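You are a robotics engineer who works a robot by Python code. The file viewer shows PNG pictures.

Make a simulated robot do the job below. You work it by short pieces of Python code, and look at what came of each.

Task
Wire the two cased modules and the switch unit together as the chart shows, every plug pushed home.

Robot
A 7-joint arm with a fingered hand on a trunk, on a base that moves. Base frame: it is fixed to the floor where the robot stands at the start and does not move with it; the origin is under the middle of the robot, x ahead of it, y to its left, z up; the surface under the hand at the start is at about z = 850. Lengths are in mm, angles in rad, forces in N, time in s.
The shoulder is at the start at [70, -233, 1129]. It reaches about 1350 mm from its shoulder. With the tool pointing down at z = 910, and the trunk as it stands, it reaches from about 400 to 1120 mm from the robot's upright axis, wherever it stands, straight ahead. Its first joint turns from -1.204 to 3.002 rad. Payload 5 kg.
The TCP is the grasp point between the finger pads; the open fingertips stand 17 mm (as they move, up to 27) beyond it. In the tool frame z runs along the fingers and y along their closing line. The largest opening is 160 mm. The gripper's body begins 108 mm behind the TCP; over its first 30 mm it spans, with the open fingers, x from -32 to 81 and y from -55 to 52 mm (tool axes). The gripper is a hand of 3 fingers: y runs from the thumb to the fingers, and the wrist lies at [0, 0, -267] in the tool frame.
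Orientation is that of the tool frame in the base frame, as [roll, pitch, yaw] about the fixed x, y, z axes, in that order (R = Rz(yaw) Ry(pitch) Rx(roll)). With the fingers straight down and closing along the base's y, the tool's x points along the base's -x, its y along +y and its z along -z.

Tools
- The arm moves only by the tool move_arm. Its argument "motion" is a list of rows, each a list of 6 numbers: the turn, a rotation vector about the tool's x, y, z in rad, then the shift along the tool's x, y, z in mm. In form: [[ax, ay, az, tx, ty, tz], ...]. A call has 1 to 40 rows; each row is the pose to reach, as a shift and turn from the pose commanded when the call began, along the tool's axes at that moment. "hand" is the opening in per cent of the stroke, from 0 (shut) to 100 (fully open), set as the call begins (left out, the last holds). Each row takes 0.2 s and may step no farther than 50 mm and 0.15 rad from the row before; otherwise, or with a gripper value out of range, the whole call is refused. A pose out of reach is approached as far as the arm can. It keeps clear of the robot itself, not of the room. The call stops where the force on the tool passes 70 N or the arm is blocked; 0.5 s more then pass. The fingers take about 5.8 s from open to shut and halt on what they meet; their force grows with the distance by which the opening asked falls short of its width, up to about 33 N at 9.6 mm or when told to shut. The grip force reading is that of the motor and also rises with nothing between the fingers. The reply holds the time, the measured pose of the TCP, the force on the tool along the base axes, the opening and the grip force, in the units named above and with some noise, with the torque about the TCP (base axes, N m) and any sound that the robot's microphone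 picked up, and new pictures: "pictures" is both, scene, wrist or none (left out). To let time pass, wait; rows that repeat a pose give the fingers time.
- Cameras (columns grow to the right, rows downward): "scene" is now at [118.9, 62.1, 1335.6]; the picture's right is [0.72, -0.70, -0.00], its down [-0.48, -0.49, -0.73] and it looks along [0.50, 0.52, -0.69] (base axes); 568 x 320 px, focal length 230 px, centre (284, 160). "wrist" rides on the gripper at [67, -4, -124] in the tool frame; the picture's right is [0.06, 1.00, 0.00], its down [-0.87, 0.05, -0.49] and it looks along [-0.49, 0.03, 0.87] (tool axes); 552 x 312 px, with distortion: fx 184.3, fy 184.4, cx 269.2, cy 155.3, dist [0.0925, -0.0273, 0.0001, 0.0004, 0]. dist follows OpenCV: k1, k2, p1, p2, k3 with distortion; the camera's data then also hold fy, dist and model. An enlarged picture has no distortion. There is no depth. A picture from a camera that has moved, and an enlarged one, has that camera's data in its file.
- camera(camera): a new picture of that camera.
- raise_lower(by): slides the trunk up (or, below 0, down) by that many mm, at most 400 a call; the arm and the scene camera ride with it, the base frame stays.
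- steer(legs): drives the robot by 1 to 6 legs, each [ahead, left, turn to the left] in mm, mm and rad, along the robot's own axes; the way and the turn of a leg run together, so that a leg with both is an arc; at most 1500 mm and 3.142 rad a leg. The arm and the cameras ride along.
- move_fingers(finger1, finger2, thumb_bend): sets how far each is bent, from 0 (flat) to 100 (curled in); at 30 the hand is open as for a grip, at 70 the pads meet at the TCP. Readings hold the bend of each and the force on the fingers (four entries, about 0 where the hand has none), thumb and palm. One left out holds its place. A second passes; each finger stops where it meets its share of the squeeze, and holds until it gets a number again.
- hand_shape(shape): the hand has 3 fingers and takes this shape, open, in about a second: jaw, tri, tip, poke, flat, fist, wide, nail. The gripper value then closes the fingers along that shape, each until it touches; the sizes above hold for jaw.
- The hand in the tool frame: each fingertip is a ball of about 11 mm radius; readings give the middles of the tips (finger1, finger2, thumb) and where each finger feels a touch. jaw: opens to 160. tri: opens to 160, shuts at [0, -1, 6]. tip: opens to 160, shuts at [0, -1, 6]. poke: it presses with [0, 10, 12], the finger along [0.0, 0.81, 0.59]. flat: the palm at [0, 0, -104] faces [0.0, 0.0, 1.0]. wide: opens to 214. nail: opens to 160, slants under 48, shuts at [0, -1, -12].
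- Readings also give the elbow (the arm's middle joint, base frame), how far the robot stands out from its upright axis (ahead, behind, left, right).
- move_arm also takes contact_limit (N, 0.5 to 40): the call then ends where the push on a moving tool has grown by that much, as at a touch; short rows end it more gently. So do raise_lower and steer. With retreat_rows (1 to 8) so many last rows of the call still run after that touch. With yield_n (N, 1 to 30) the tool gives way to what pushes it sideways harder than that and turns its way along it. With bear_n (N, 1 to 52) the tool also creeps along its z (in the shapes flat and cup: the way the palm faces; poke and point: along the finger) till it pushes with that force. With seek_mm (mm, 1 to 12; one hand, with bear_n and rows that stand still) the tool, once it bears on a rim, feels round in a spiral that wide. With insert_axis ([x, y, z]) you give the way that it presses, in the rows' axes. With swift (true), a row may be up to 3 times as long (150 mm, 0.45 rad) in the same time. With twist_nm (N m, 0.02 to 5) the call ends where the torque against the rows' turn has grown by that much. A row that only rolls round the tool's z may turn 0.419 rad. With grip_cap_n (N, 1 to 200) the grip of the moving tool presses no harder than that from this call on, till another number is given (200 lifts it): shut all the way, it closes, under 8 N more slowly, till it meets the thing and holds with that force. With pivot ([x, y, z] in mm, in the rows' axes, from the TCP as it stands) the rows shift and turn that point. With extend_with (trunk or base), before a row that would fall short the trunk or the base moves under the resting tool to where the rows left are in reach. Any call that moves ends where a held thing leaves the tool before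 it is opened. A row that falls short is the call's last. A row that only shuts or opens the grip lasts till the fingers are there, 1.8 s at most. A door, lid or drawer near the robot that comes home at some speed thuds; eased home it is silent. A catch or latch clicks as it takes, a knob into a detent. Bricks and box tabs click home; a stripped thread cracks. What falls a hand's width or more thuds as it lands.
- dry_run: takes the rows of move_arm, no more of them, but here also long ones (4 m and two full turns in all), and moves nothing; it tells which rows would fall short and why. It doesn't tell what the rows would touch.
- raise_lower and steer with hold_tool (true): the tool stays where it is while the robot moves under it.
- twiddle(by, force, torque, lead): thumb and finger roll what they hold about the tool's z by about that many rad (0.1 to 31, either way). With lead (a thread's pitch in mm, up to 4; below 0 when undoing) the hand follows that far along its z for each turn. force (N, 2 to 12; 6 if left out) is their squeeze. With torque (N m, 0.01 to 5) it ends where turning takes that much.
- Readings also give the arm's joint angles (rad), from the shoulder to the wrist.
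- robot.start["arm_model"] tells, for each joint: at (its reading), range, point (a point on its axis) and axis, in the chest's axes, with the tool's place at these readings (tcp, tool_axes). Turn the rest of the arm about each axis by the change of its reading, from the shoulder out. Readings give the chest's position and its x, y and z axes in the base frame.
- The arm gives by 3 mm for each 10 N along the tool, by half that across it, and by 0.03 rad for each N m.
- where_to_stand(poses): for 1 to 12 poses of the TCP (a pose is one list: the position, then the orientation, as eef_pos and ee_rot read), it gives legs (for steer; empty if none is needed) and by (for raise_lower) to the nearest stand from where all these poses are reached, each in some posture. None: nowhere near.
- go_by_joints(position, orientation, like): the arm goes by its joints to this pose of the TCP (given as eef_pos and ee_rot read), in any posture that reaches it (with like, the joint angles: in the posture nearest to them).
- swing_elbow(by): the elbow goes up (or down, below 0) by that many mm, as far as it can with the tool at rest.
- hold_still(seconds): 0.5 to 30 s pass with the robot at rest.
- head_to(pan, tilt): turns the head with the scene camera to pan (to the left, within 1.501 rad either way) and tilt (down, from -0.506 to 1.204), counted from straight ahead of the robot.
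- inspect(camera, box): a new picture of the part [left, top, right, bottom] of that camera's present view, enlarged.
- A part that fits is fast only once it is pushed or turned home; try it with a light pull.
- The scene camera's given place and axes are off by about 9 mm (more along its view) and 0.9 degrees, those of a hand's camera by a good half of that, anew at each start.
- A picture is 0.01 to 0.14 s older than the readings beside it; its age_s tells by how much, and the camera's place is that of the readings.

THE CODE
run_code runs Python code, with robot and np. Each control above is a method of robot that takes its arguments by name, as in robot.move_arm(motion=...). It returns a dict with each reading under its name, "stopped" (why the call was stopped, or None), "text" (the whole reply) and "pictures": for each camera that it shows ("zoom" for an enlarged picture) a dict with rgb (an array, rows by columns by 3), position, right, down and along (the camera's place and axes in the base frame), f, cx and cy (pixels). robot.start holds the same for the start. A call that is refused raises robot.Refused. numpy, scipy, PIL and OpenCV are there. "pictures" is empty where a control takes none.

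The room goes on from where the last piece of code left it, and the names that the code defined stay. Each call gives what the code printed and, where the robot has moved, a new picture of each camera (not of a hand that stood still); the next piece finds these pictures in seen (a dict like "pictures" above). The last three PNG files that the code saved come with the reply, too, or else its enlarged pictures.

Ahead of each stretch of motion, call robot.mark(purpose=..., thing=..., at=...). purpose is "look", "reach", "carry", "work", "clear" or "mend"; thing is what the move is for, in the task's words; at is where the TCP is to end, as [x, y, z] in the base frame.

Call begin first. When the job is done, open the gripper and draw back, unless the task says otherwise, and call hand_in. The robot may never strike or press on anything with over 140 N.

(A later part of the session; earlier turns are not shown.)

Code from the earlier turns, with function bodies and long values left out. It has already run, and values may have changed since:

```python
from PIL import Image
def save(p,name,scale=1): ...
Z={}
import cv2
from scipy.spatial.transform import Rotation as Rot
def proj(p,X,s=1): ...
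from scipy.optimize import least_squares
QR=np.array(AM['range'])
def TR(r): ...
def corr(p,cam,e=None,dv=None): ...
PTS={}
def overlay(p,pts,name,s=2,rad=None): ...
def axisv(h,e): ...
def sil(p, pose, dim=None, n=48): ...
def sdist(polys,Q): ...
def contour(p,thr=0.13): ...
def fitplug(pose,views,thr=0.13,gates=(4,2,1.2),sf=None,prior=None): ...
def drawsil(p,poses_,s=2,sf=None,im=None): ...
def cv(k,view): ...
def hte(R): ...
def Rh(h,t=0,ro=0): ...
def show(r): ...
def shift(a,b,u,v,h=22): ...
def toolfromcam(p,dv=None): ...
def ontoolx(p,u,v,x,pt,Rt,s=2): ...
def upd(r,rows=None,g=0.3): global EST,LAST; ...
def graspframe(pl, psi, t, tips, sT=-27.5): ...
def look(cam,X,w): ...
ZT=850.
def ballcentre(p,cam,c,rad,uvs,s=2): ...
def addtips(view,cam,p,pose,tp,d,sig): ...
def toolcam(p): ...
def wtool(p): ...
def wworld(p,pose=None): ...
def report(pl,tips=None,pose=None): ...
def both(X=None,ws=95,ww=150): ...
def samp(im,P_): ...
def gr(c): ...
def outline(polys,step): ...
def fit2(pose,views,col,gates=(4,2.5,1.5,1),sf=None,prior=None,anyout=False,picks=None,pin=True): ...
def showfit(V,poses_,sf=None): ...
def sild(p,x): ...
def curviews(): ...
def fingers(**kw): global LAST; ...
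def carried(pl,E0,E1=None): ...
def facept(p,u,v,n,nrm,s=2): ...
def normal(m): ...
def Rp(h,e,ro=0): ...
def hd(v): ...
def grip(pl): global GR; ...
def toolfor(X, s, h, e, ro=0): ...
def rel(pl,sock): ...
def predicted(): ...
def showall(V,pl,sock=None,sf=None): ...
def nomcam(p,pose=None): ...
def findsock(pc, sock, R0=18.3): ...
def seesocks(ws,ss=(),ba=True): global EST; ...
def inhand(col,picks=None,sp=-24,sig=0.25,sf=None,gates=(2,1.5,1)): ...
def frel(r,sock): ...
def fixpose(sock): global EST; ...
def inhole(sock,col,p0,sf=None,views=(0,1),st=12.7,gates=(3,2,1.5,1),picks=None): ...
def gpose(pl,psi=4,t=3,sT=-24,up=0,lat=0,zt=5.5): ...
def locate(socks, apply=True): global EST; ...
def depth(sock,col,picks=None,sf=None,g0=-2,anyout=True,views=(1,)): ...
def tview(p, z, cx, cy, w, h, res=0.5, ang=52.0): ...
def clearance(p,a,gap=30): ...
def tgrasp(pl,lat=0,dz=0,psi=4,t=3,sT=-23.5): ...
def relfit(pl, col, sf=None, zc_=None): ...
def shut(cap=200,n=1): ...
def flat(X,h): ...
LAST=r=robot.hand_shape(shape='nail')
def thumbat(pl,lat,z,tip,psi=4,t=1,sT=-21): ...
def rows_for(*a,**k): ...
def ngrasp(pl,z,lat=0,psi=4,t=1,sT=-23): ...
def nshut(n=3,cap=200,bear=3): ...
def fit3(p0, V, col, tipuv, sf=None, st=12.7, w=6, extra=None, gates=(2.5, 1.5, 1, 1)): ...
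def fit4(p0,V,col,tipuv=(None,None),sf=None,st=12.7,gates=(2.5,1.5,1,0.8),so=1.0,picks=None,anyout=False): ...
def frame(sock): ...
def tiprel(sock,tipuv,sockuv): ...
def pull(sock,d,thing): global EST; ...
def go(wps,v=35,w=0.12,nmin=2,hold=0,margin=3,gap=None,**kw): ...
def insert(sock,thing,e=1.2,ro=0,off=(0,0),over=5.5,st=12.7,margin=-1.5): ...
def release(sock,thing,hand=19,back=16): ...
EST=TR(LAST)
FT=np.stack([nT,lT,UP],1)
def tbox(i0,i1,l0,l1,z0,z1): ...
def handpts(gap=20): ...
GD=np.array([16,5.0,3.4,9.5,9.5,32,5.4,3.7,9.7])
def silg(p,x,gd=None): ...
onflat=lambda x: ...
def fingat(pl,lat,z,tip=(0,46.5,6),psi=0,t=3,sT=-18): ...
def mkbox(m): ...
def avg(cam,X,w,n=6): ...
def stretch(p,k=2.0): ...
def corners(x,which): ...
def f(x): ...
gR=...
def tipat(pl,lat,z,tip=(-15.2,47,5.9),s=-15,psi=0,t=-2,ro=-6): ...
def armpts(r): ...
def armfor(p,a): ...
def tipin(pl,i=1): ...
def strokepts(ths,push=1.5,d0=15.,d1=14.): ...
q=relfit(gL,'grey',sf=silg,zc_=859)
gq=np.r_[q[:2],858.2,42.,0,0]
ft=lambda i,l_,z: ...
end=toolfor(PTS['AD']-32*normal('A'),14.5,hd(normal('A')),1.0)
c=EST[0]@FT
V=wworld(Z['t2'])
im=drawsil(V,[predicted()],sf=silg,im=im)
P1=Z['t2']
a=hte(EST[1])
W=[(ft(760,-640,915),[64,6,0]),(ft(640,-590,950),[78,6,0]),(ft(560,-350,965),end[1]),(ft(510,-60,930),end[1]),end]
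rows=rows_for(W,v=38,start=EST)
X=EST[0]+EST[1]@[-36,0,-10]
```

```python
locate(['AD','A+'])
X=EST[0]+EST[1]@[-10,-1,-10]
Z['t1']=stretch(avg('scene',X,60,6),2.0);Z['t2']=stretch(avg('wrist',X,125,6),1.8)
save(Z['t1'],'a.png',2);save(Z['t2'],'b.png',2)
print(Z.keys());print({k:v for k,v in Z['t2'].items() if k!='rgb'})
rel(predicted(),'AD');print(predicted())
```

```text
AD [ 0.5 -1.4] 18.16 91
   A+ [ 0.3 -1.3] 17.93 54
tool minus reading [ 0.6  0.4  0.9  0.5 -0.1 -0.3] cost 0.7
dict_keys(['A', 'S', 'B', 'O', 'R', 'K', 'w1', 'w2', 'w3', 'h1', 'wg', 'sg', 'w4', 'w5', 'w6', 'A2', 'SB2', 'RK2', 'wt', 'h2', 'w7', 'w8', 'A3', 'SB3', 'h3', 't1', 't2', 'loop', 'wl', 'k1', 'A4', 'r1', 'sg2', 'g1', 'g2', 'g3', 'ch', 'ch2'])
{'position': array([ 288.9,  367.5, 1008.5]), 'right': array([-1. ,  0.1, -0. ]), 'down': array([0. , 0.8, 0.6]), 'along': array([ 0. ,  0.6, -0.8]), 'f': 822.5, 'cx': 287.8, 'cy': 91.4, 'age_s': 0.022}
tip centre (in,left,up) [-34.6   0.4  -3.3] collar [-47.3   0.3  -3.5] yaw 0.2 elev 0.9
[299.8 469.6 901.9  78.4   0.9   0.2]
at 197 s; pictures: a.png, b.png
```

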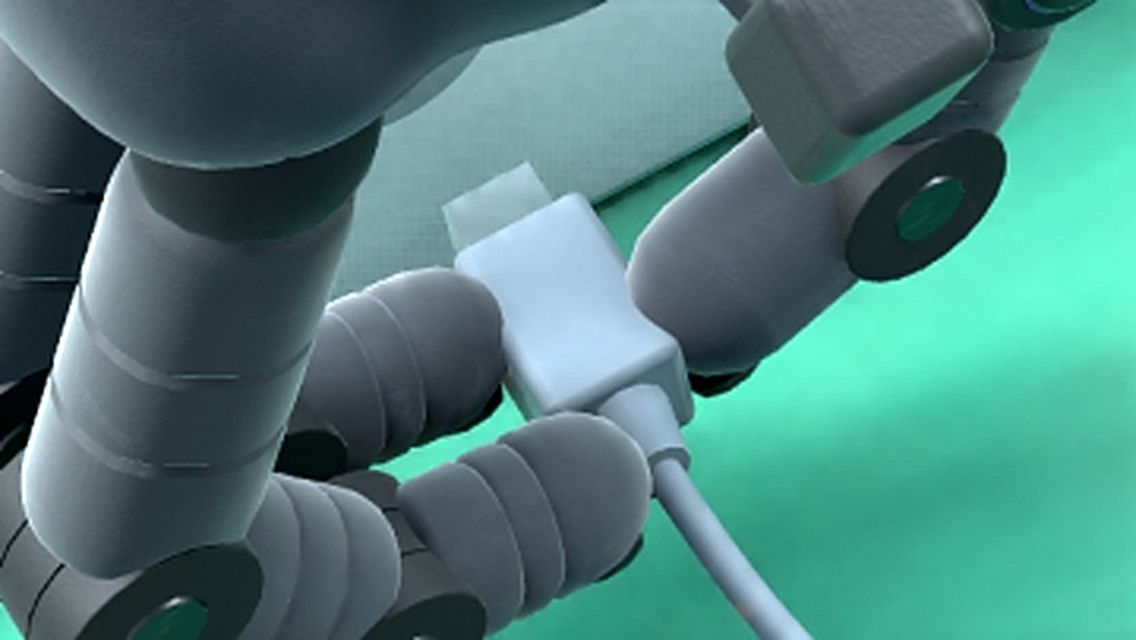

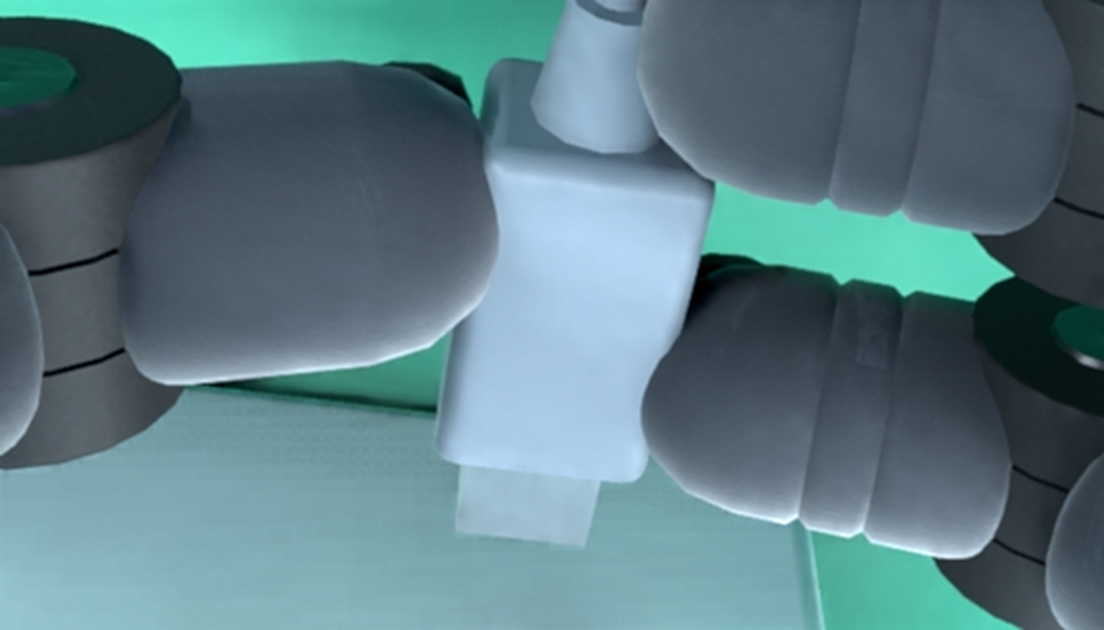

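```python
SPH=np.array([[np.cos(a)*np.cos(b),np.sin(a)*np.cos(b),np.sin(b)] for a in np.linspace(0,np.pi/2,5) for b in np.linspace(0,np.pi/2,5)])
def gparts(p,x,g):
    Lp,wp_,hp,wb,hb,Lb,r1,r2,Ls,rb,nose=g;R=Rp(*x[3:6]);t=np.linspace(0,2*np.pi,40,endpoint=False)
    body=np.vstack([(np.array([Lb/2-rb,wb-rb,hb-rb])+rb*SPH)*[a,b,c]+[-Lb/2,0,0] for a in(-1,1) for b in(-1,1) for c in(-1,1)])
    u=np.linspace(-1,1,11);blade=np.array([[Lp-nose*v*v,y,hp*v] for v in u for y in(-wp_,wp_)]+[[-1,y,z] for y in(-wp_,wp_) for z in(-hp,hp)])
    ci=lambda s,r_:np.stack([np.full(40,s),r_*np.cos(t),r_*np.sin(t)],1)
    out=[]
    for Q in [blade,body,np.vstack([ci(-Lb,r1),ci(-Lb-Ls,r2)]),ci(-Lb-Ls,r2)]:
        uv=proj(p,x[:3]+Q@R.T);h=cv2.convexHull(uv.astype(np.float32),returnPoints=False)[:,0];out.append(uv[h])
    return out
def recam(pose,w,X,uv):
    p=dict(wworld(Z['t2'],(np.array(pose[:3]),Rh(*pose[3:]))));p['f']=p['f']*125/w;p.pop('fy',None);d=np.array(uv)/2-proj(p,X)[0];p['cx']+=d[0];p['cy']+=d[1];return p
PK={}
PK[1]=[[(475,468),(467,528),(583,485),(573,540),(470,531),(520,538),(568,545)],[(493,145),(486,205),(470,330),(454,450),(465,461),(530,471),(605,482),(620,470),(645,345),(670,228),(665,170),(505,137),(530,140),(650,157)],[(531,165),(545,112),(557,72),(638,180),(640,130),(640,85),(560,189),(590,196),(620,194)],[(575,82),(600,88),(625,88)]]
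PK[2]=[[(520,470),(512,540),(596,478),(586,545),(525,555),(548,560),(570,557)],[(510,142),(500,240),(490,325),(482,380),(486,440),(487,455),(500,465),(520,466),(600,472),(622,474),(641,460),(655,375),(668,295),(683,208),(675,180),(667,150),(525,126),(545,127)],[(544,150),(557,100),(569,58),(653,160),(652,110),(652,68),(560,168),(590,176),(620,177),(645,170)],[(580,62),(610,71),(640,71)]]
PK[3]=[[(456,475),(443,542),(567,492),(554,550),(445,544),(500,549),(550,554)],[(468,142),(445,265),(422,388),(430,425),(438,462),(455,471),(550,477),(676,218),(668,258),(660,295),(485,131),(520,132)],[(520,160),(536,105),(552,58),(545,179),(580,186),(615,184)],[(565,68),(590,78),(610,79)]]
PK[4]=[[(461,468),(455,530),(599,484),(586,543),(458,534),(520,540),(582,547)],[(485,78),(480,115),(451,335),(443,390),(436,445),(448,461),(520,471),(620,482),(647,462),(684,325),(700,255),(714,192),(505,59),(540,62)],[(532,103),(548,55),(568,2),(555,137),(590,152),(635,154)],[(582,10),(608,22),(635,25)]]
PK[5]=[[(443,207),(485,184),(526,162),(530,166),(550,198),(447,228),(455,250)],[(465,247),(520,220),(570,195),(590,203),(608,235),(626,265),(681,347),(688,380),(694,410),(685,425),(455,262),(503,380),(514,400),(525,420)],[(665,395),(678,425),(689,455),(610,398),(632,385),(655,385)],[(655,453),(675,447)]]
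pA=np.array([1053.6,316.5,857.6,42.2,0,0]);pB=np.array([1040.5,329.9,859.,42.5,0,90])
CM={1:recam([1034.7,300.4,884.2,47,4,-0.3],130,pA[:3]-15*axisv(42,0),(552,312)),2:recam([1033.7,294.2,895.6,42.5,0,-2],120,pB[:3]-15*axisv(42,0),(570,300)),3:recam([1056.4,264.7,886.8,42.5,0,-2],120,pA[:3]-15*axisv(42,0),(545,300)),4:wworld(Z['t2']),5:corr(Z['t1'],'scene')}
g0=np.array([14,5.7,4,8.9,7.5,31.5,5.4,3.8,9.7,1.5,2.5]);h0=predicted()
def resid(p,x,g,pk): return np.concatenate([sdist([P_],np.array(k)/2.)*2 for P_,k in zip(gparts(p,x,g),pk) if len(k)])
def poses(x):
    g=x[:11];o={}
    for i,k in enumerate((1,2,3)):
        y=(pB if k==2 else pA).copy();y[[0,1,3]]+=x[11+3*i:14+3*i];y[2]=ZT+(g[3] if k==2 else g[4])+x[29];o[k]=y
    o[4]=h0+x[20:26];o[5]=o[4]+np.r_[x[26:29],0,0,0];return o
def F(x):
    o=poses(x);return np.concatenate([resid(CM[k],o[k],x[:11],PK[k])/(2.5 if k==1 else 1.3) for k in PK]+[x[26:29]/1.2,[x[29]/0.7],(x[:11]-g0)/1.5,x[20:23]/3])
s=least_squares(F,np.r_[g0,np.zeros(19)],loss='soft_l1',diff_step=None,x_scale=1.0)
sd=np.sqrt(np.diag(np.linalg.inv(s.jac.T@s.jac)))
print('dims',s.x[:11].round(2).tolist(),sd[:11].round(2).tolist());print('hand',s.x[20:26].round(2).tolist(),sd[20:26].round(2).tolist(),'scene',s.x[26:30])
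o=poses(s.x);print({k:round(float(np.std(resid(CM[k],o[k],s.x[:11],PK[k]))),2) for k in PK})
G2=s.x[:11].copy();sg2=lambda p,x:gparts(p,x,G2)
Image.fromarray(drawsil(CM[5],[o[5]],sf=sg2)).save('a.png');Image.fromarray(drawsil(CM[4],[o[4]],sf=sg2)).save('b.png');report(o[4]);rel(o[4],'AD')
```

```text
dims [12.51, 5.81, 3.83, 8.91, 7.95, 31.67, 5.31, 3.88, 10.17, 1.82, 1.11] [0.2, 0.05, 0.1, 0.06, 0.07, 0.22, 0.07, 0.06, 0.09, 0.17, 0.22]
hand [1.02, 0.0, 0.55, -0.66, -0.83, -0.67] [0.07, 0.46, 0.51, 0.1, 0.29, 0.41] scene [ 0.1  0.4 -0.5  2.2]
{1: 1.31, 2: 1.77, 3: 3.12, 4: 1.11, 5: 0.9}
plug [300.8 469.6 902.5  77.7   0.1  -0.5] psi 5.0 tips (s,lat,up) [[-40.4, 12.3, 0.9], [-10.4, 17.2, 3.2], [-22.9, -18.2, 4.3]]
tip centre (in,left,up) [-34.4  -0.8  -2.9] collar [-47.1  -0.6  -2.9] yaw -0.5 elev 0.1
at 197 s; pictures: a.png, b.png
```

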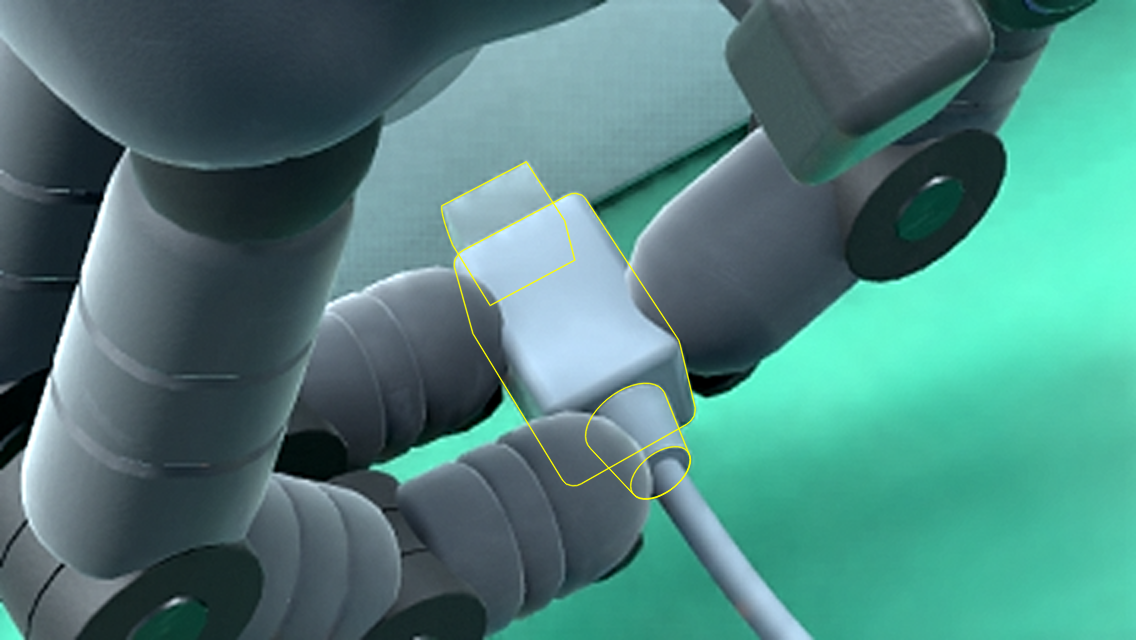

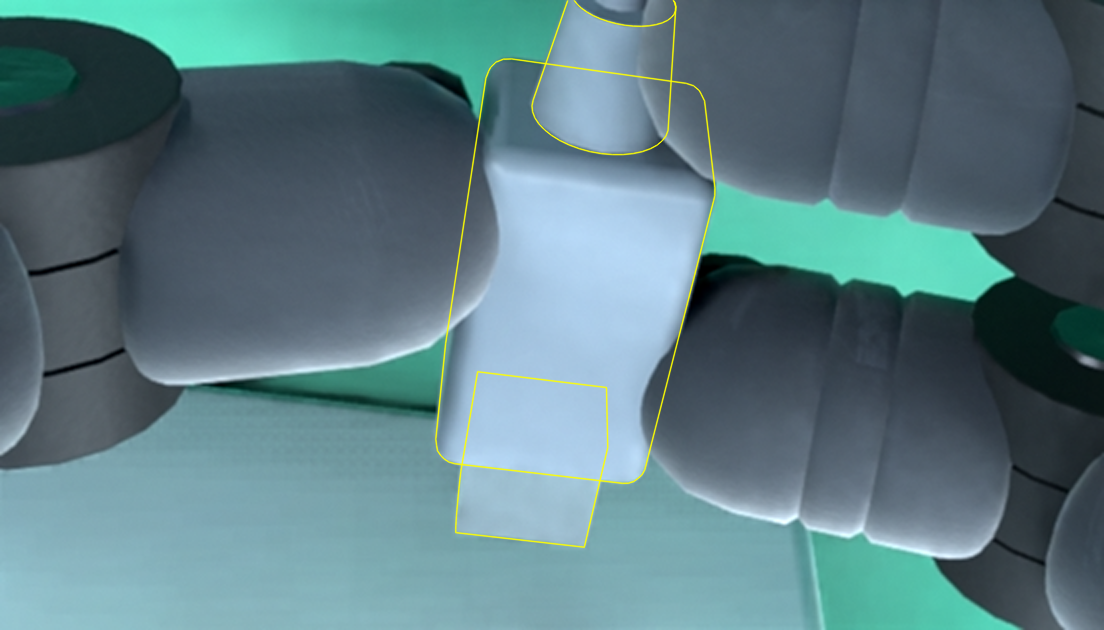

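```python
pl=o[4].copy();c=CM[4]['position'];k=1.009;pl[:3]=c+(pl[:3]-c)*k;G2=s.x[:11]*k
grip(pl);nA=normal('A')
w=toolfor(PTS['AD']-9*nA,13,hd(nA),1.0)
print(clearance(*toolfor(PTS['AD'],0,hd(nA),1.0),gap=15))
r=go([w],v=7,margin=2)
locate(['AD','A+']);rel(predicted(),'AD');print(predicted())
def showg(sock,w=110):
    p=wworld(stretch(avg('wrist',PTS[sock]-9*normal(sock[0]),w,4),1.8));F_=frame(sock)
    im=overlay(p,[PTS[sock]+F_@[0,a*6.6,b*4.8] for a in(-1,1) for b in(-1,1)]+[PTS[sock]],None)
    Image.fromarray(drawsil(p,[predicted()],sf=sg2,im=im)).save('a.png');save(p,'b.png',2);return p
pw=showg('AD')
```

```text
{'A': (np.float64(1.6), [-15.0, 18.0, -12.0])}
least clearance (23.6, 'A', 5, [-15.0, 18.0, -12.0])
time_s: 198.7 | eef_pos: [298.2, 469.6, 895.6] | force: [-0.5, -0.1, 0.1] | ft_torque: [-0.02, 0.02, -0.05] | finger_gap: 9.7 | grasp_force: 32.9 | bend: [74.0, 73.0, 58.0] | finger forces: [11.4, 16.1, 0.0, 0.0, 28.1, 0.0] | fingertips: [[15.3, 13.7, -12.5], [-15.0, 16.0, -11.7], [0.3, -18.2, -14.2]] | touch: [[14.8, 5.5, -11.8], [-13.6, 7.6, -9.9], [-2.1, -8.5, -9.6]] | joint angles: [2.115, -0.086, -1.763, 2.014, -1.073, 0.276, 1.185] | joints allow a turn about the tool's z of: [1.745, -4.363] | hte [83.1  6.6 -0.1] | stopped None
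   AD [ 0.8 -1.3] 18.2 75
   A+ [ 2.1 -1.2] 17.35 14
tool minus reading [ 2.3  1.1  1.5  0.5  0.  -0.8] cost 4.5
tip centre (in,left,up) [-9.9 -0.2  1.2] collar [-22.6  -0.1   1. ] yaw -0.2 elev 0.8
[305.3 493.7 906.4  78.    0.8  -0.3]
at 199 s; pictures: scene, wrist, a.png, b.png
```

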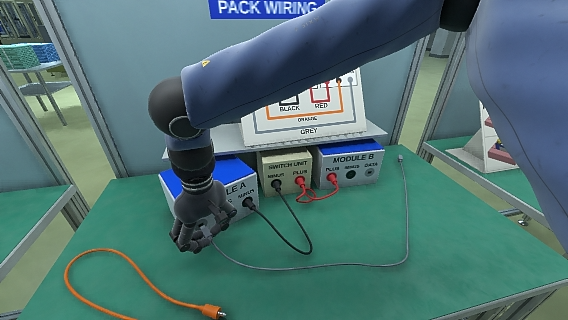

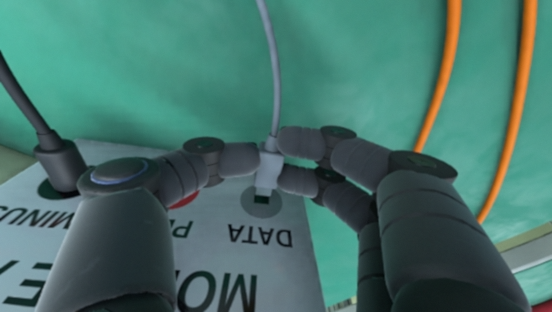

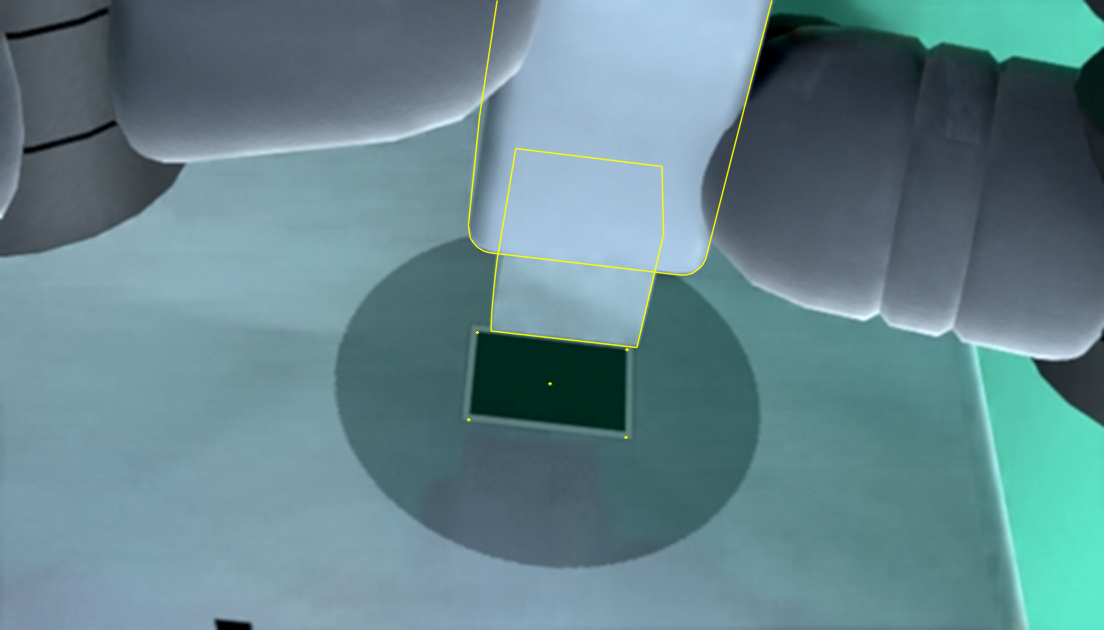

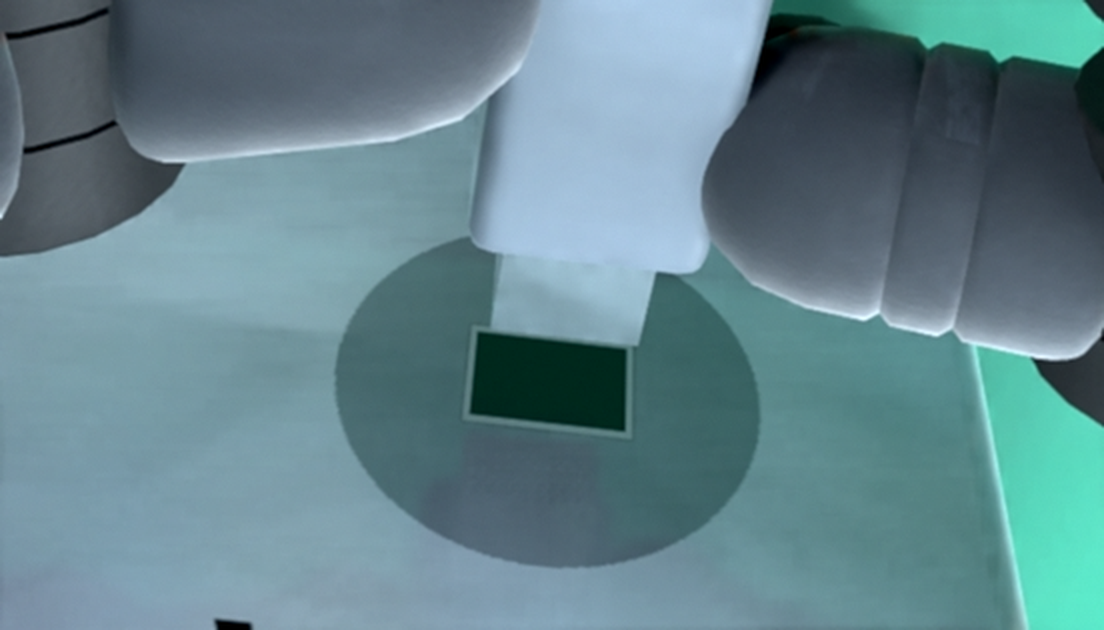

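```python
r=insert('AD','grey plug in DATA of module A',e=1.0,off=(0,0),over=5.0,st=13)
def lookg(sock,w=130):
    Z['t2']=stretch(avg('wrist',PTS[sock]-14*normal(sock[0]),w,4),1.8);save(Z['t2'],'b.png',2)
lookg('AD')
```

```text
at home {'A': (np.float64(1.6), [-15.0, 18.0, -12.0])}
least clearance (9.6, 'A', 6, [-15.0, 18.0, -12.0])
time_s: 200.4 | eef_pos: [304.0, 484.2, 894.1] | force: [-2.1, -4.5, 1.8] | ft_torque: [0.11, -0.01, 0.07] | finger_gap: 9.7 | grasp_force: 33.0 | bend: [74.0, 73.0, 58.0] | finger forces: [12.8, 19.0, 0.0, 0.1, 29.5, 0.0] | fingertips: [[15.3, 13.7, -12.5], [-15.0, 16.0, -11.7], [-0.2, -17.0, -14.3]] | touch: [[13.9, 6.2, -10.9], [-13.1, 8.8, -10.0], [-1.7, -8.9, -11.4]] | joint angles: [2.114, -0.094, -1.777, 1.986, -1.056, 0.276, 1.166] | joints allow a turn about the tool's z of: [1.92, -4.014] | hte [83.2  7.   0.2] | stopped None
force (in,left,up) [-4.8  1.1  1.8] torque x1000 [  12.7 -109.7   70. ]
least clearance (-3.4, 'A', 6, [-15.0, 18.0, -12.0])
!! off by [-1.2 -5.4 -0.3]
time_s: 202.2 | eef_pos: [304.8, 492.4, 895.8] | force: [-4.3, -15.9, 1.2] | ft_torque: [0.14, -0.03, -0.01] | finger_gap: 9.1 | grasp_force: 33.2 | bend: [74.0, 72.0, 58.0] | finger forces: [15.5, 17.0, 0.0, 0.1, 30.5, 0.0] | fingertips: [[15.3, 13.7, -12.5], [-15.0, 16.0, -11.7], [-0.2, -17.0, -14.3]] | touch: [[14.2, 5.5, -11.7], [-14.3, 7.8, -9.5], [-2.2, -9.2, -10.7]] | joint angles: [2.112, -0.106, -1.778, 1.958, -1.059, 0.286, 1.152] | joints allow a turn about the tool's z of: [1.92, -3.665] | heard: snap | hte [83.2  6.9  0.2] | stopped None
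force (in,left,up) [-16.4   1.    1.2] torque x1000 [  -0.8 -143.2  -10. ]
at 202 s; pictures: scene, wrist, b.png
```

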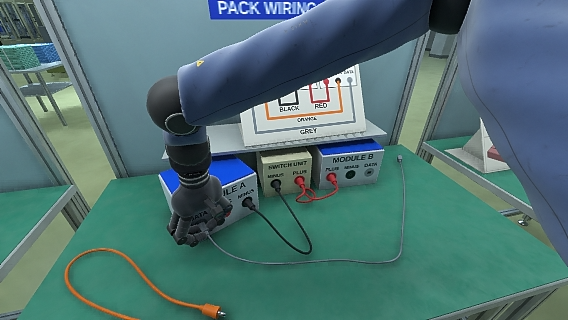

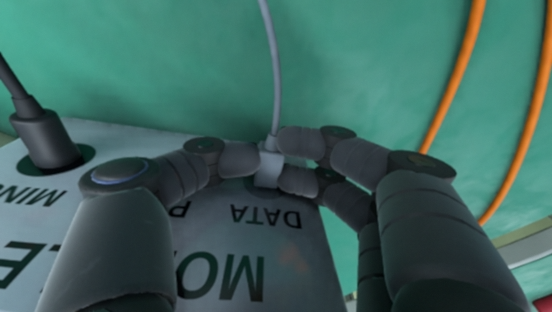

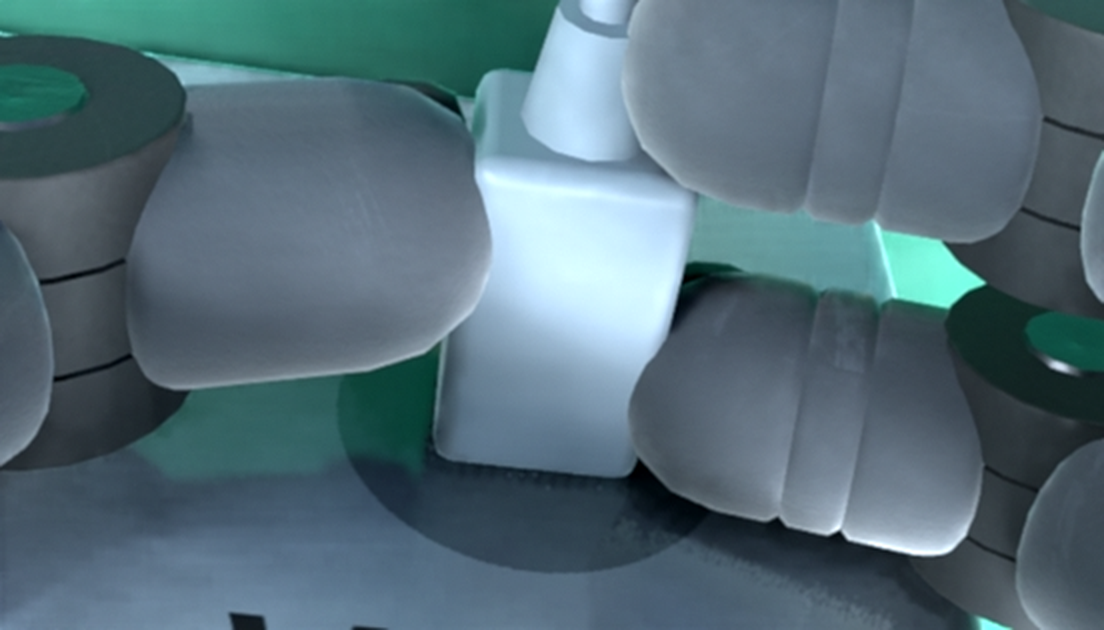

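```python
r=pull('AD',5.8,'grey plug in DATA of module A');lookg('AD')
Z['gr']=stretch(avg('scene',np.array(gR[:3])-25*axisv(gR[3],0),60,6),1.3);save(Z['gr'],'a.png',2)
```

```text
time_s: 203.2 | eef_pos: [304.6, 492.2, 896.1] | force: [0.0, -1.1, 1.0] | ft_torque: [0.0, -0.01, -0.02] | finger_gap: 9.0 | grasp_force: 33.0 | bend: [74.0, 73.0, 58.0] | finger forces: [13.7, 16.6, 0.0, 0.0, 30.0, 0.0] | fingertips: [[15.3, 13.7, -12.5], [-15.0, 16.0, -11.7], [-0.5, -17.8, -12.9]] | touch: [[14.0, 5.7, -12.1], [-14.3, 8.1, -9.5], [-2.3, -9.1, -10.8]] | joint angles: [2.112, -0.103, -1.777, 1.963, -1.061, 0.283, 1.155] | joints allow a turn about the tool's z of: [1.92, -3.84] | hte [83.2  7.1  0.1] | stopped None
force (in,left,up) [-1.1 -0.2  1. ] torque x1000 [ -9.8  -2.  -20. ]
at 203 s; pictures: scene, wrist, b.png, a.png
```

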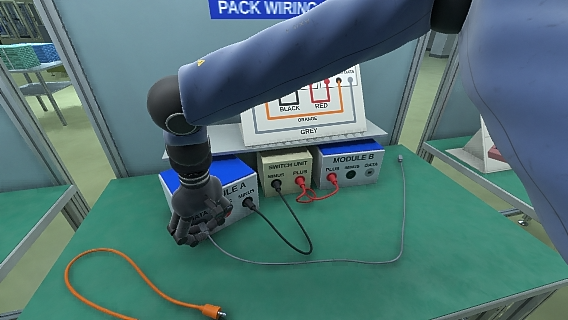

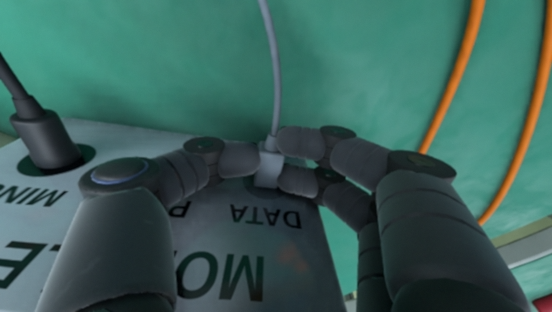

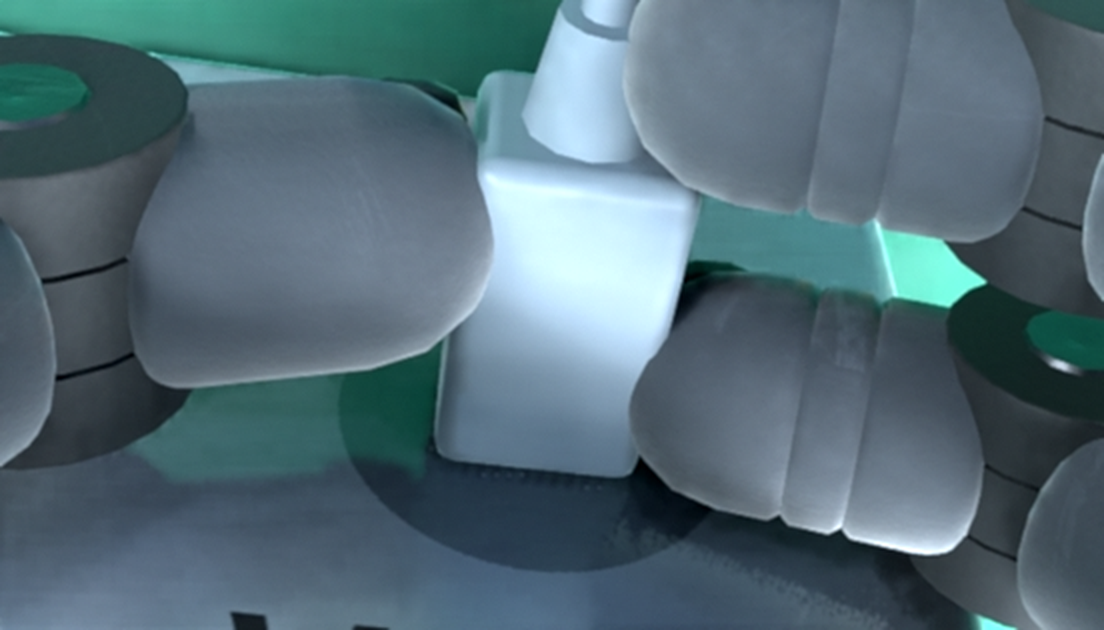

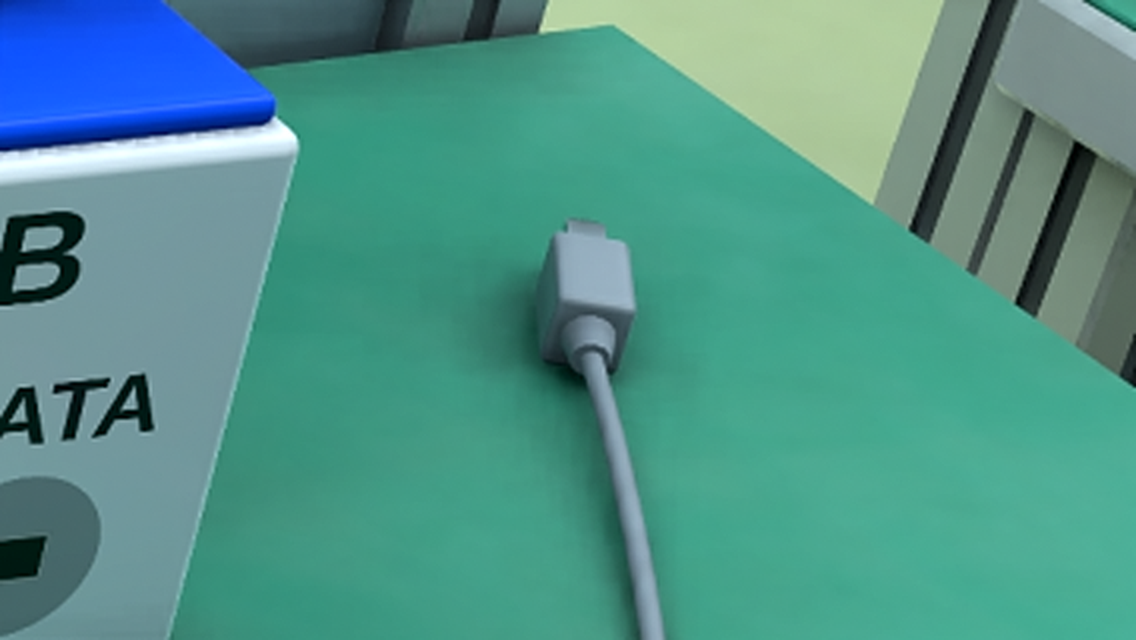

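```python
r=pull('AD',2.3,'grey plug in DATA of module A');lookg('AD')
pk=[[(567,222),(584,220),(602,224),(605,235)],[(553,237),(545,265),(537,290),(540,330),(543,355),(555,363),(612,372),(627,340),(635,310),(632,275),(628,245),(615,239),(560,234)],[(562,335),(572,319),(595,315),(613,330)],[(580,350),(594,343),(608,352)]]
ps=corr(Z['gr'],'scene')
for ro in(0,90):
    f=lambda x:resid(ps,np.r_[x[0],x[1],ZT+(9 if ro else 8),x[2],0,ro],G2,pk)
    s_=least_squares(f,[gR[0],gR[1],gR[3]]);print(ro,s_.x,np.std(s_.fun))
```

```text
time_s: 203.7 | eef_pos: [304.6, 492.6, 894.8] | force: [-0.7, 6.8, -1.2] | ft_torque: [-0.09, 0.0, 0.06] | finger_gap: 8.9 | grasp_force: 33.0 | bend: [74.0, 72.0, 58.0] | finger forces: [12.6, 16.8, 0.1, 0.0, 28.4, 0.0] | fingertips: [[15.3, 13.7, -12.5], [-15.0, 16.0, -11.7], [-0.5, -17.8, -12.9]] | touch: [[14.5, 4.8, -12.4], [-13.6, 8.0, -11.2], [-1.9, -8.7, -11.6]] | joint angles: [2.112, -0.101, -1.775, 1.965, -1.061, 0.284, 1.155] | joints allow a turn about the tool's z of: [1.92, -3.84] | hte [83.2  7.   0.1] | stopped None
force (in,left,up) [ 6.5  2.1 -1.2] torque x1000 [-18.4  88.1  60. ]
0 [1089.2  233.3   16.6] 3.4398562760771907
90 [1086.4  233.6   18.4] 1.316788184240214
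at 204 s; pictures: scene, wrist, b.png
```

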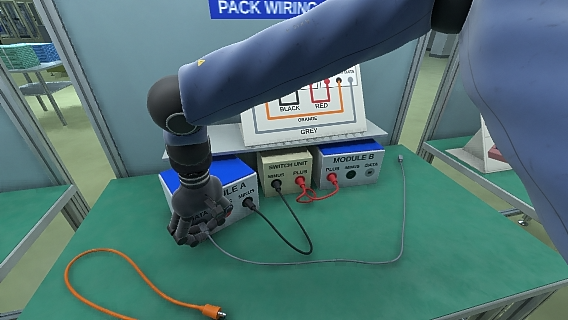

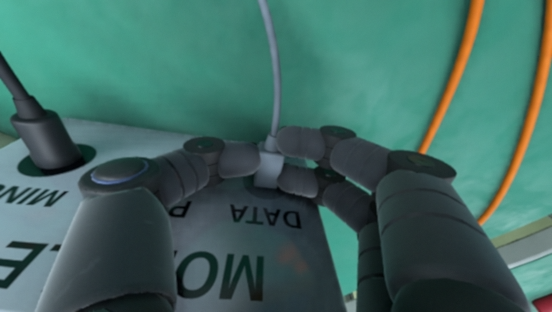

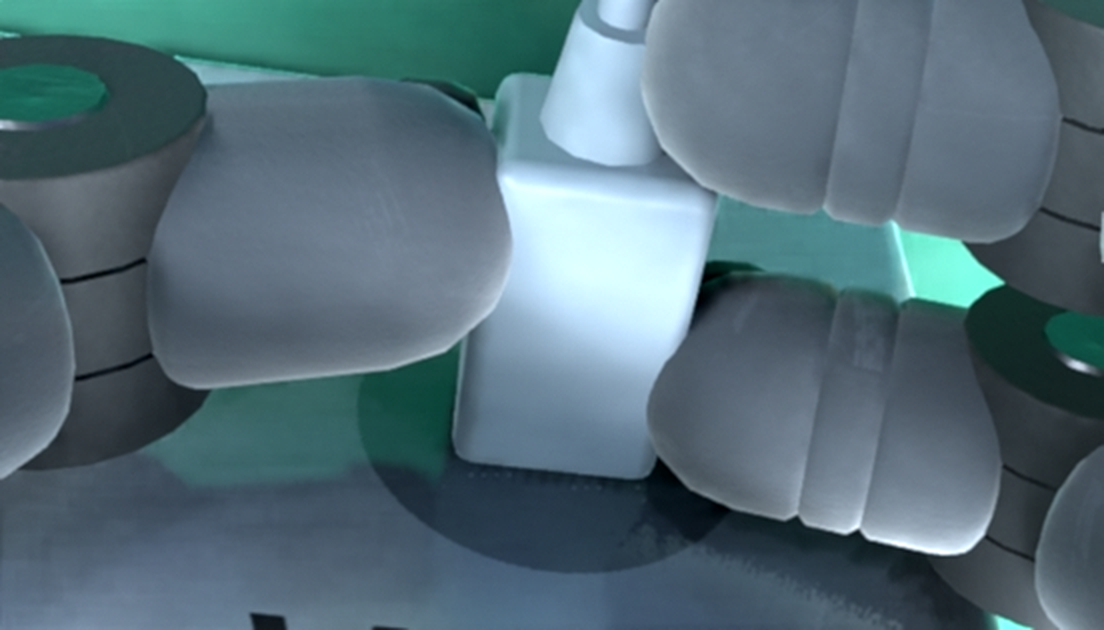

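```python
EST=TR(LAST);r=release('AD','grey plug in DATA of module A')
gR=np.array([1084,236,859,19,0,90.]);TH=(-0.6,-48.2,5.3)
kw=dict(tip=TH,s=-17,ro=0,t=2)
w=tipat(gR,-28,886,**kw)
W=[(ft(535,-10,962),[78,5,0]),(ft(540,-330,975),[55,4,0]),(ft(640,-620,950),[32,3,0]),(ft(790,-680,915),[22,2,0]),w]
rows=rows_for(W,v=40,start=EST);print(len(rows));print(robot.dry_run(motion=rows)['text'])
def chk(rows,gap=15,step=3):
    for x in rows[::-step][::-1]:
        p=EST[0]+EST[1]@x[3:];aa=hte(EST[1]@Rot.from_rotvec(x[:3]).as_matrix());A,qq=armfor(p,aa)
        print((p@FT).round(),'wrist',(A[4]@FT).round(),np.round(qq,2).tolist(),{k:float(v[0]) for k,v in clearance(p,aa,gap).items()})
chk(rows,72)
```

```text
least 2.6
time_s: 207.0 | eef_pos: [302.6, 473.3, 930.2] | force: [0.7, 0.5, -0.1] | ft_torque: [0.01, 0.02, -0.01] | finger_gap: 31.0 | grasp_force: 0.1 | bend: [68.0, 67.0, 53.0] | finger forces: [0.0, 0.0, 0.1, 0.0, 0.1, 0.0] | fingertips: [[15.1, 25.6, -12.8], [-15.1, 26.2, -12.4], [0.4, -26.9, -12.9]] | joint angles: [2.147, -0.065, -1.73, 2.002, -1.086, 0.323, 1.173] | joints allow a turn about the tool's z of: [1.92, -4.363] | hte [83.2  7.1  0.1] | stopped None
31
every row is in reach
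fingertips at the last pose, as now bent (base frame): [[1038.0, 270.0, 902.0], [1066.0, 281.0, 903.0], [1069.0, 226.0, 904.0]]
[554.  35. 939.] wrist [ 487.   12. 1289.] [2.16, -0.04, -1.72, 2.02, -1.1, 0.34, 1.19] {'A': 31.5}
[533. -16. 963.] wrist [ 470.  -31. 1312.] [2.18, 0.05, -1.71, 2.08, -1.13, 0.39, 1.24] {}
[522. -93. 969.] wrist [ 458. -102. 1318.] [2.19, 0.18, -1.74, 2.16, -1.15, 0.4, 1.27] {}
[ 522. -196.  973.] wrist [ 459. -194. 1323.] [2.21, 0.35, -1.81, 2.2, -1.18, 0.4, 1.23] {}
[ 535. -307.  975.] wrist [ 476. -294. 1325.] [2.22, 0.51, -1.9, 2.15, -1.23, 0.4, 1.14] {}
[ 560. -419.  972.] wrist [ 508. -394. 1323.] [2.22, 0.62, -2.0, 2.04, -1.27, 0.4, 1.03] {}
[ 593. -531.  962.] wrist [ 551. -497. 1314.] [2.21, 0.67, -2.09, 1.85, -1.3, 0.39, 0.92] {}
[ 640. -620.  950.] wrist [ 606. -578. 1301.] [2.16, 0.64, -2.16, 1.62, -1.3, 0.41, 0.84] {'B': 41.6}
[ 719. -662.  934.] wrist [ 693. -613. 1282.] [2.08, 0.51, -2.21, 1.33, -1.29, 0.49, 0.79] {'B': 57.1, 'shelf': 42.8}
[ 794. -681.  913.] wrist [ 775. -622. 1257.] [1.99, 0.35, -2.27, 1.02, -1.28, 0.59, 0.74] {}
[ 842. -691.  891.] wrist [ 828. -623. 1228.] [1.9, 0.22, -2.35, 0.76, -1.28, 0.7, 0.68] {'wall': 57.8}
at 207 s; pictures: scene, wrist
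```

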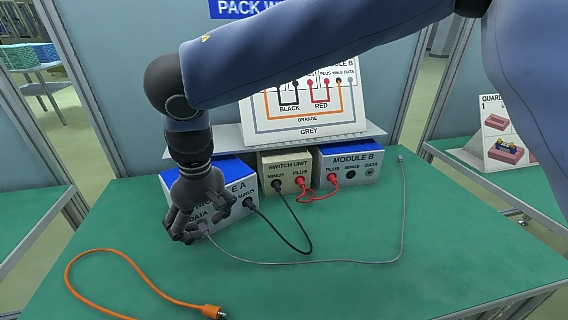

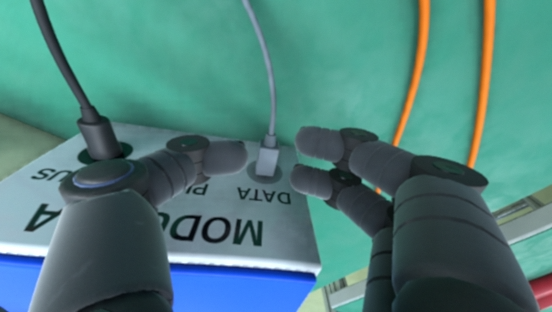

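```python
robot.mark(purpose='reach',thing='second grey plug',at=tipat(gR,-21,866,**kw)[0].tolist())
r=go(W,v=40,gap=72,hand=45)
GD[:]=[12.4,5.9,3.9,9.0,8.0,32,5.35,3.9,10.2]
sg3=lambda p,x:gparts(p,x,G2)[:3]+[silg(p,x)[3]]
X=np.array(gR[:3])-15*axisv(gR[3],0)
Z['t2']=stretch(avg('wrist',X,130,3),1.4)
q=relfit(gR,'grey',sf=sg3,zc_=859)
Image.fromarray(drawsil(wworld(Z['t2']),[q],sf=sg3)).save('a.png')
```

```text
least clearance (31.5, 'A', 0, [-15.0, 46.0, 6.0])
time_s: 213.8 | eef_pos: [1060.5, 250.3, 890.4] | force: [1.0, -0.1, -0.2] | ft_torque: [0.03, 0.01, -0.02] | finger_gap: 72.0 | grasp_force: 0.0 | bend: [52.0, 52.0, 52.0] | finger forces: [0.0, 0.0, 0.0, 0.1, 0.0, 0.0] | fingertips: [[15.4, 47.7, 6.3], [-15.1, 45.6, 5.7], [-0.1, -47.6, 5.2]] | joint angles: [1.911, 0.229, -2.321, 0.773, -1.292, 0.679, 0.681] | joints allow a turn about the tool's z of: [2.443, -3.84] | hte [19.3  2.1  0.2] | stopped None
plug [1085.8  230.6  859.    10.3   -0.1   78.5] psi 8.7 tips (s,lat,up) [[-43.7, 68.1, 25.2], [-13.2, 70.6, 26.9], [-13.9, -23.8, 26.8]]
at 214 s; pictures: scene, wrist, a.png
```

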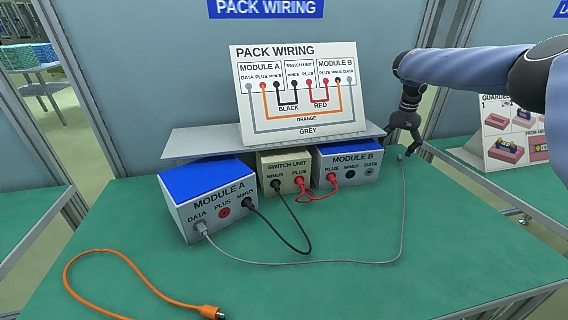

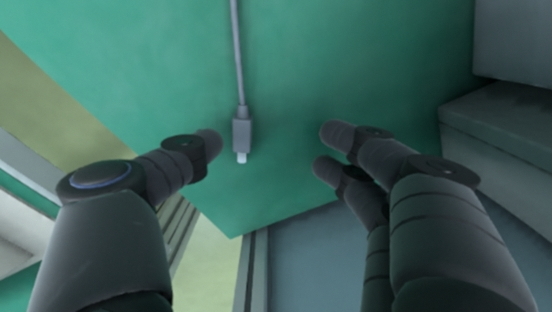

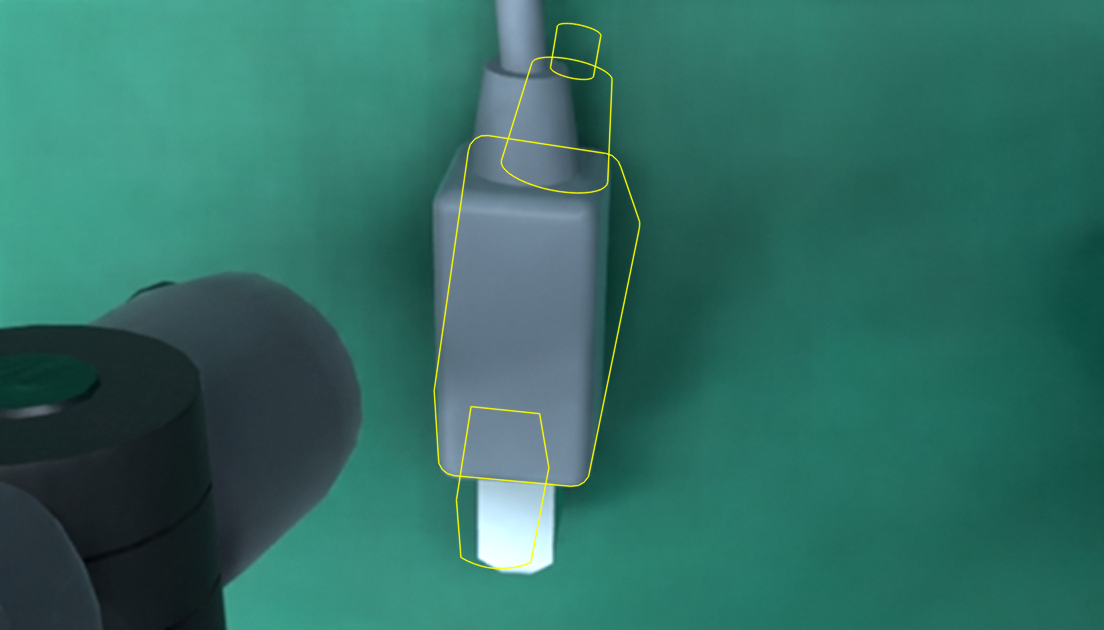

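```python
pk=[[(478,485),(477,555),(555,490),(553,560),(490,566),(515,573),(542,569)],[(455,158),(440,188),(433,210),(436,330),(440,460),(455,476),(520,482),(575,486),(591,478),(600,440),(606,380),(608,280),(610,175),(600,156),(467,145)],[(474,140),(479,105),(484,70),(566,80),(572,115),(578,150),(500,178),(530,183),(560,178)],[(505,72),(525,78),(548,76)]]
def tablefit(p,pk,p0,ro):
    mk=lambda x:np.r_[x[0],x[1],ZT+(9 if ro else 8)+x[3],x[2],0,ro]
    s_=least_squares(lambda x:np.r_[resid(p,mk(x),G2,pk)/1.3,x[3]/0.7],[p0[0],p0[1],p0[3],0],loss='soft_l1');print(s_.x,np.std(s_.fun));return mk(s_.x)
gR=tablefit(wworld(Z['t2']),pk,[1085,232,0,19],90);report(gR)
Image.fromarray(drawsil(wworld(Z['t2']),[gR],sf=sg2)).save('a.png')
```

```text
[1085.3  232.3   18.8    0.2] 1.9358916110270408
plug [1085.3  232.3  859.2   18.8    0.    90. ] psi 0.3 tips (s,lat,up) [[-33.3, 71.9, 25.0], [-2.8, 70.0, 26.7], [-17.3, -23.3, 26.6]]
at 214 s; pictures: a.png
```

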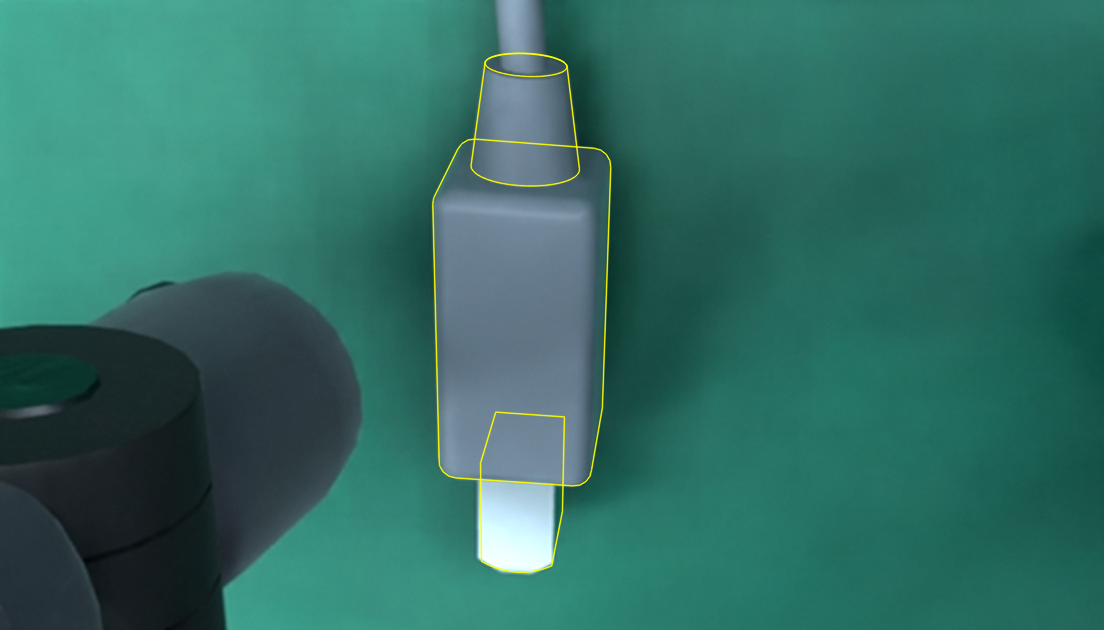

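```python
def tstroke(ths,push=1.5,d0=16.2,d1=13.5):
    out=[]
    for th in ths:
        t=np.radians(th);d=d0+(d1-d0)*min(th/35,1)
        c=np.array([-1.5+1.5*t,1.5]);n=np.array([-np.cos(t),np.sin(t)]);tt=np.array([np.sin(t),np.cos(t)])
        b=c+26.5*n+(d-1.5)*tt
        out.append((b[0]+8+push,ZT+b[1]))
    return out
kw['tip']=(-0.3,-47.9,5.3)
pts=[(-24,870),(-21.5,866.4)]+tstroke([0,10,20,30,40,50,60,66]);print(np.round(pts,1))
W=[tipat(gR,a,b,**kw) for a,b in pts]
robot.mark(purpose='work',thing='roll the second grey plug onto its broad side',at=W[-1][0].tolist())
r=go(W,v=4,gap=72,contact_limit=5)
tipin(gR,2)
d=axisv(gR[3],0);l=np.array([-d[1],d[0],0])
X=np.array(gR[:3])-15*d+17*l
Z['t2']=stretch(avg('wrist',X,130,3),1.4);save(Z['t2'],'b.png',2)
Z['t1']=stretch(avg('scene',X,60,3),1.4);save(Z['t1'],'a.png',2)
```

```text
[[-24.  870. ]
 [-21.5 866.4]
 [-18.5 866.2]
 [-15.4 869.8]
 [-11.9 872.9]
 [ -8.  875.5]
 [ -3.5 877.7]
 [  1.5 879.5]
 [  6.7 880.4]
 [  9.9 880.6]]
least clearance (38.4, 'wall', 19, [-15.0, 63.0, -52.0])
time_s: 219.0 | eef_pos: [1048.5, 283.6, 886.1] | force: [0.0, 0.0, 1.0] | ft_torque: [-0.02, -0.01, -0.01] | finger_gap: 72.0 | grasp_force: 0.0 | bend: [52.0, 52.0, 52.0] | finger forces: [0.0, 0.1, 0.0, 0.0, 0.0, 0.0] | fingertips: [[15.4, 47.7, 6.3], [-15.1, 45.6, 5.7], [-0.1, -47.6, 5.2]] | joint angles: [1.895, 0.173, -2.342, 0.731, -1.29, 0.714, 0.707] | joints allow a turn about the tool's z of: [2.443, -3.84] | hte [18.7  1.7 -0. ] | stopped None
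tip [-18.1  12.8  21.7] est [-17.5  11.   21.5] touch None
at 219 s; pictures: scene, wrist, b.png, a.png
```

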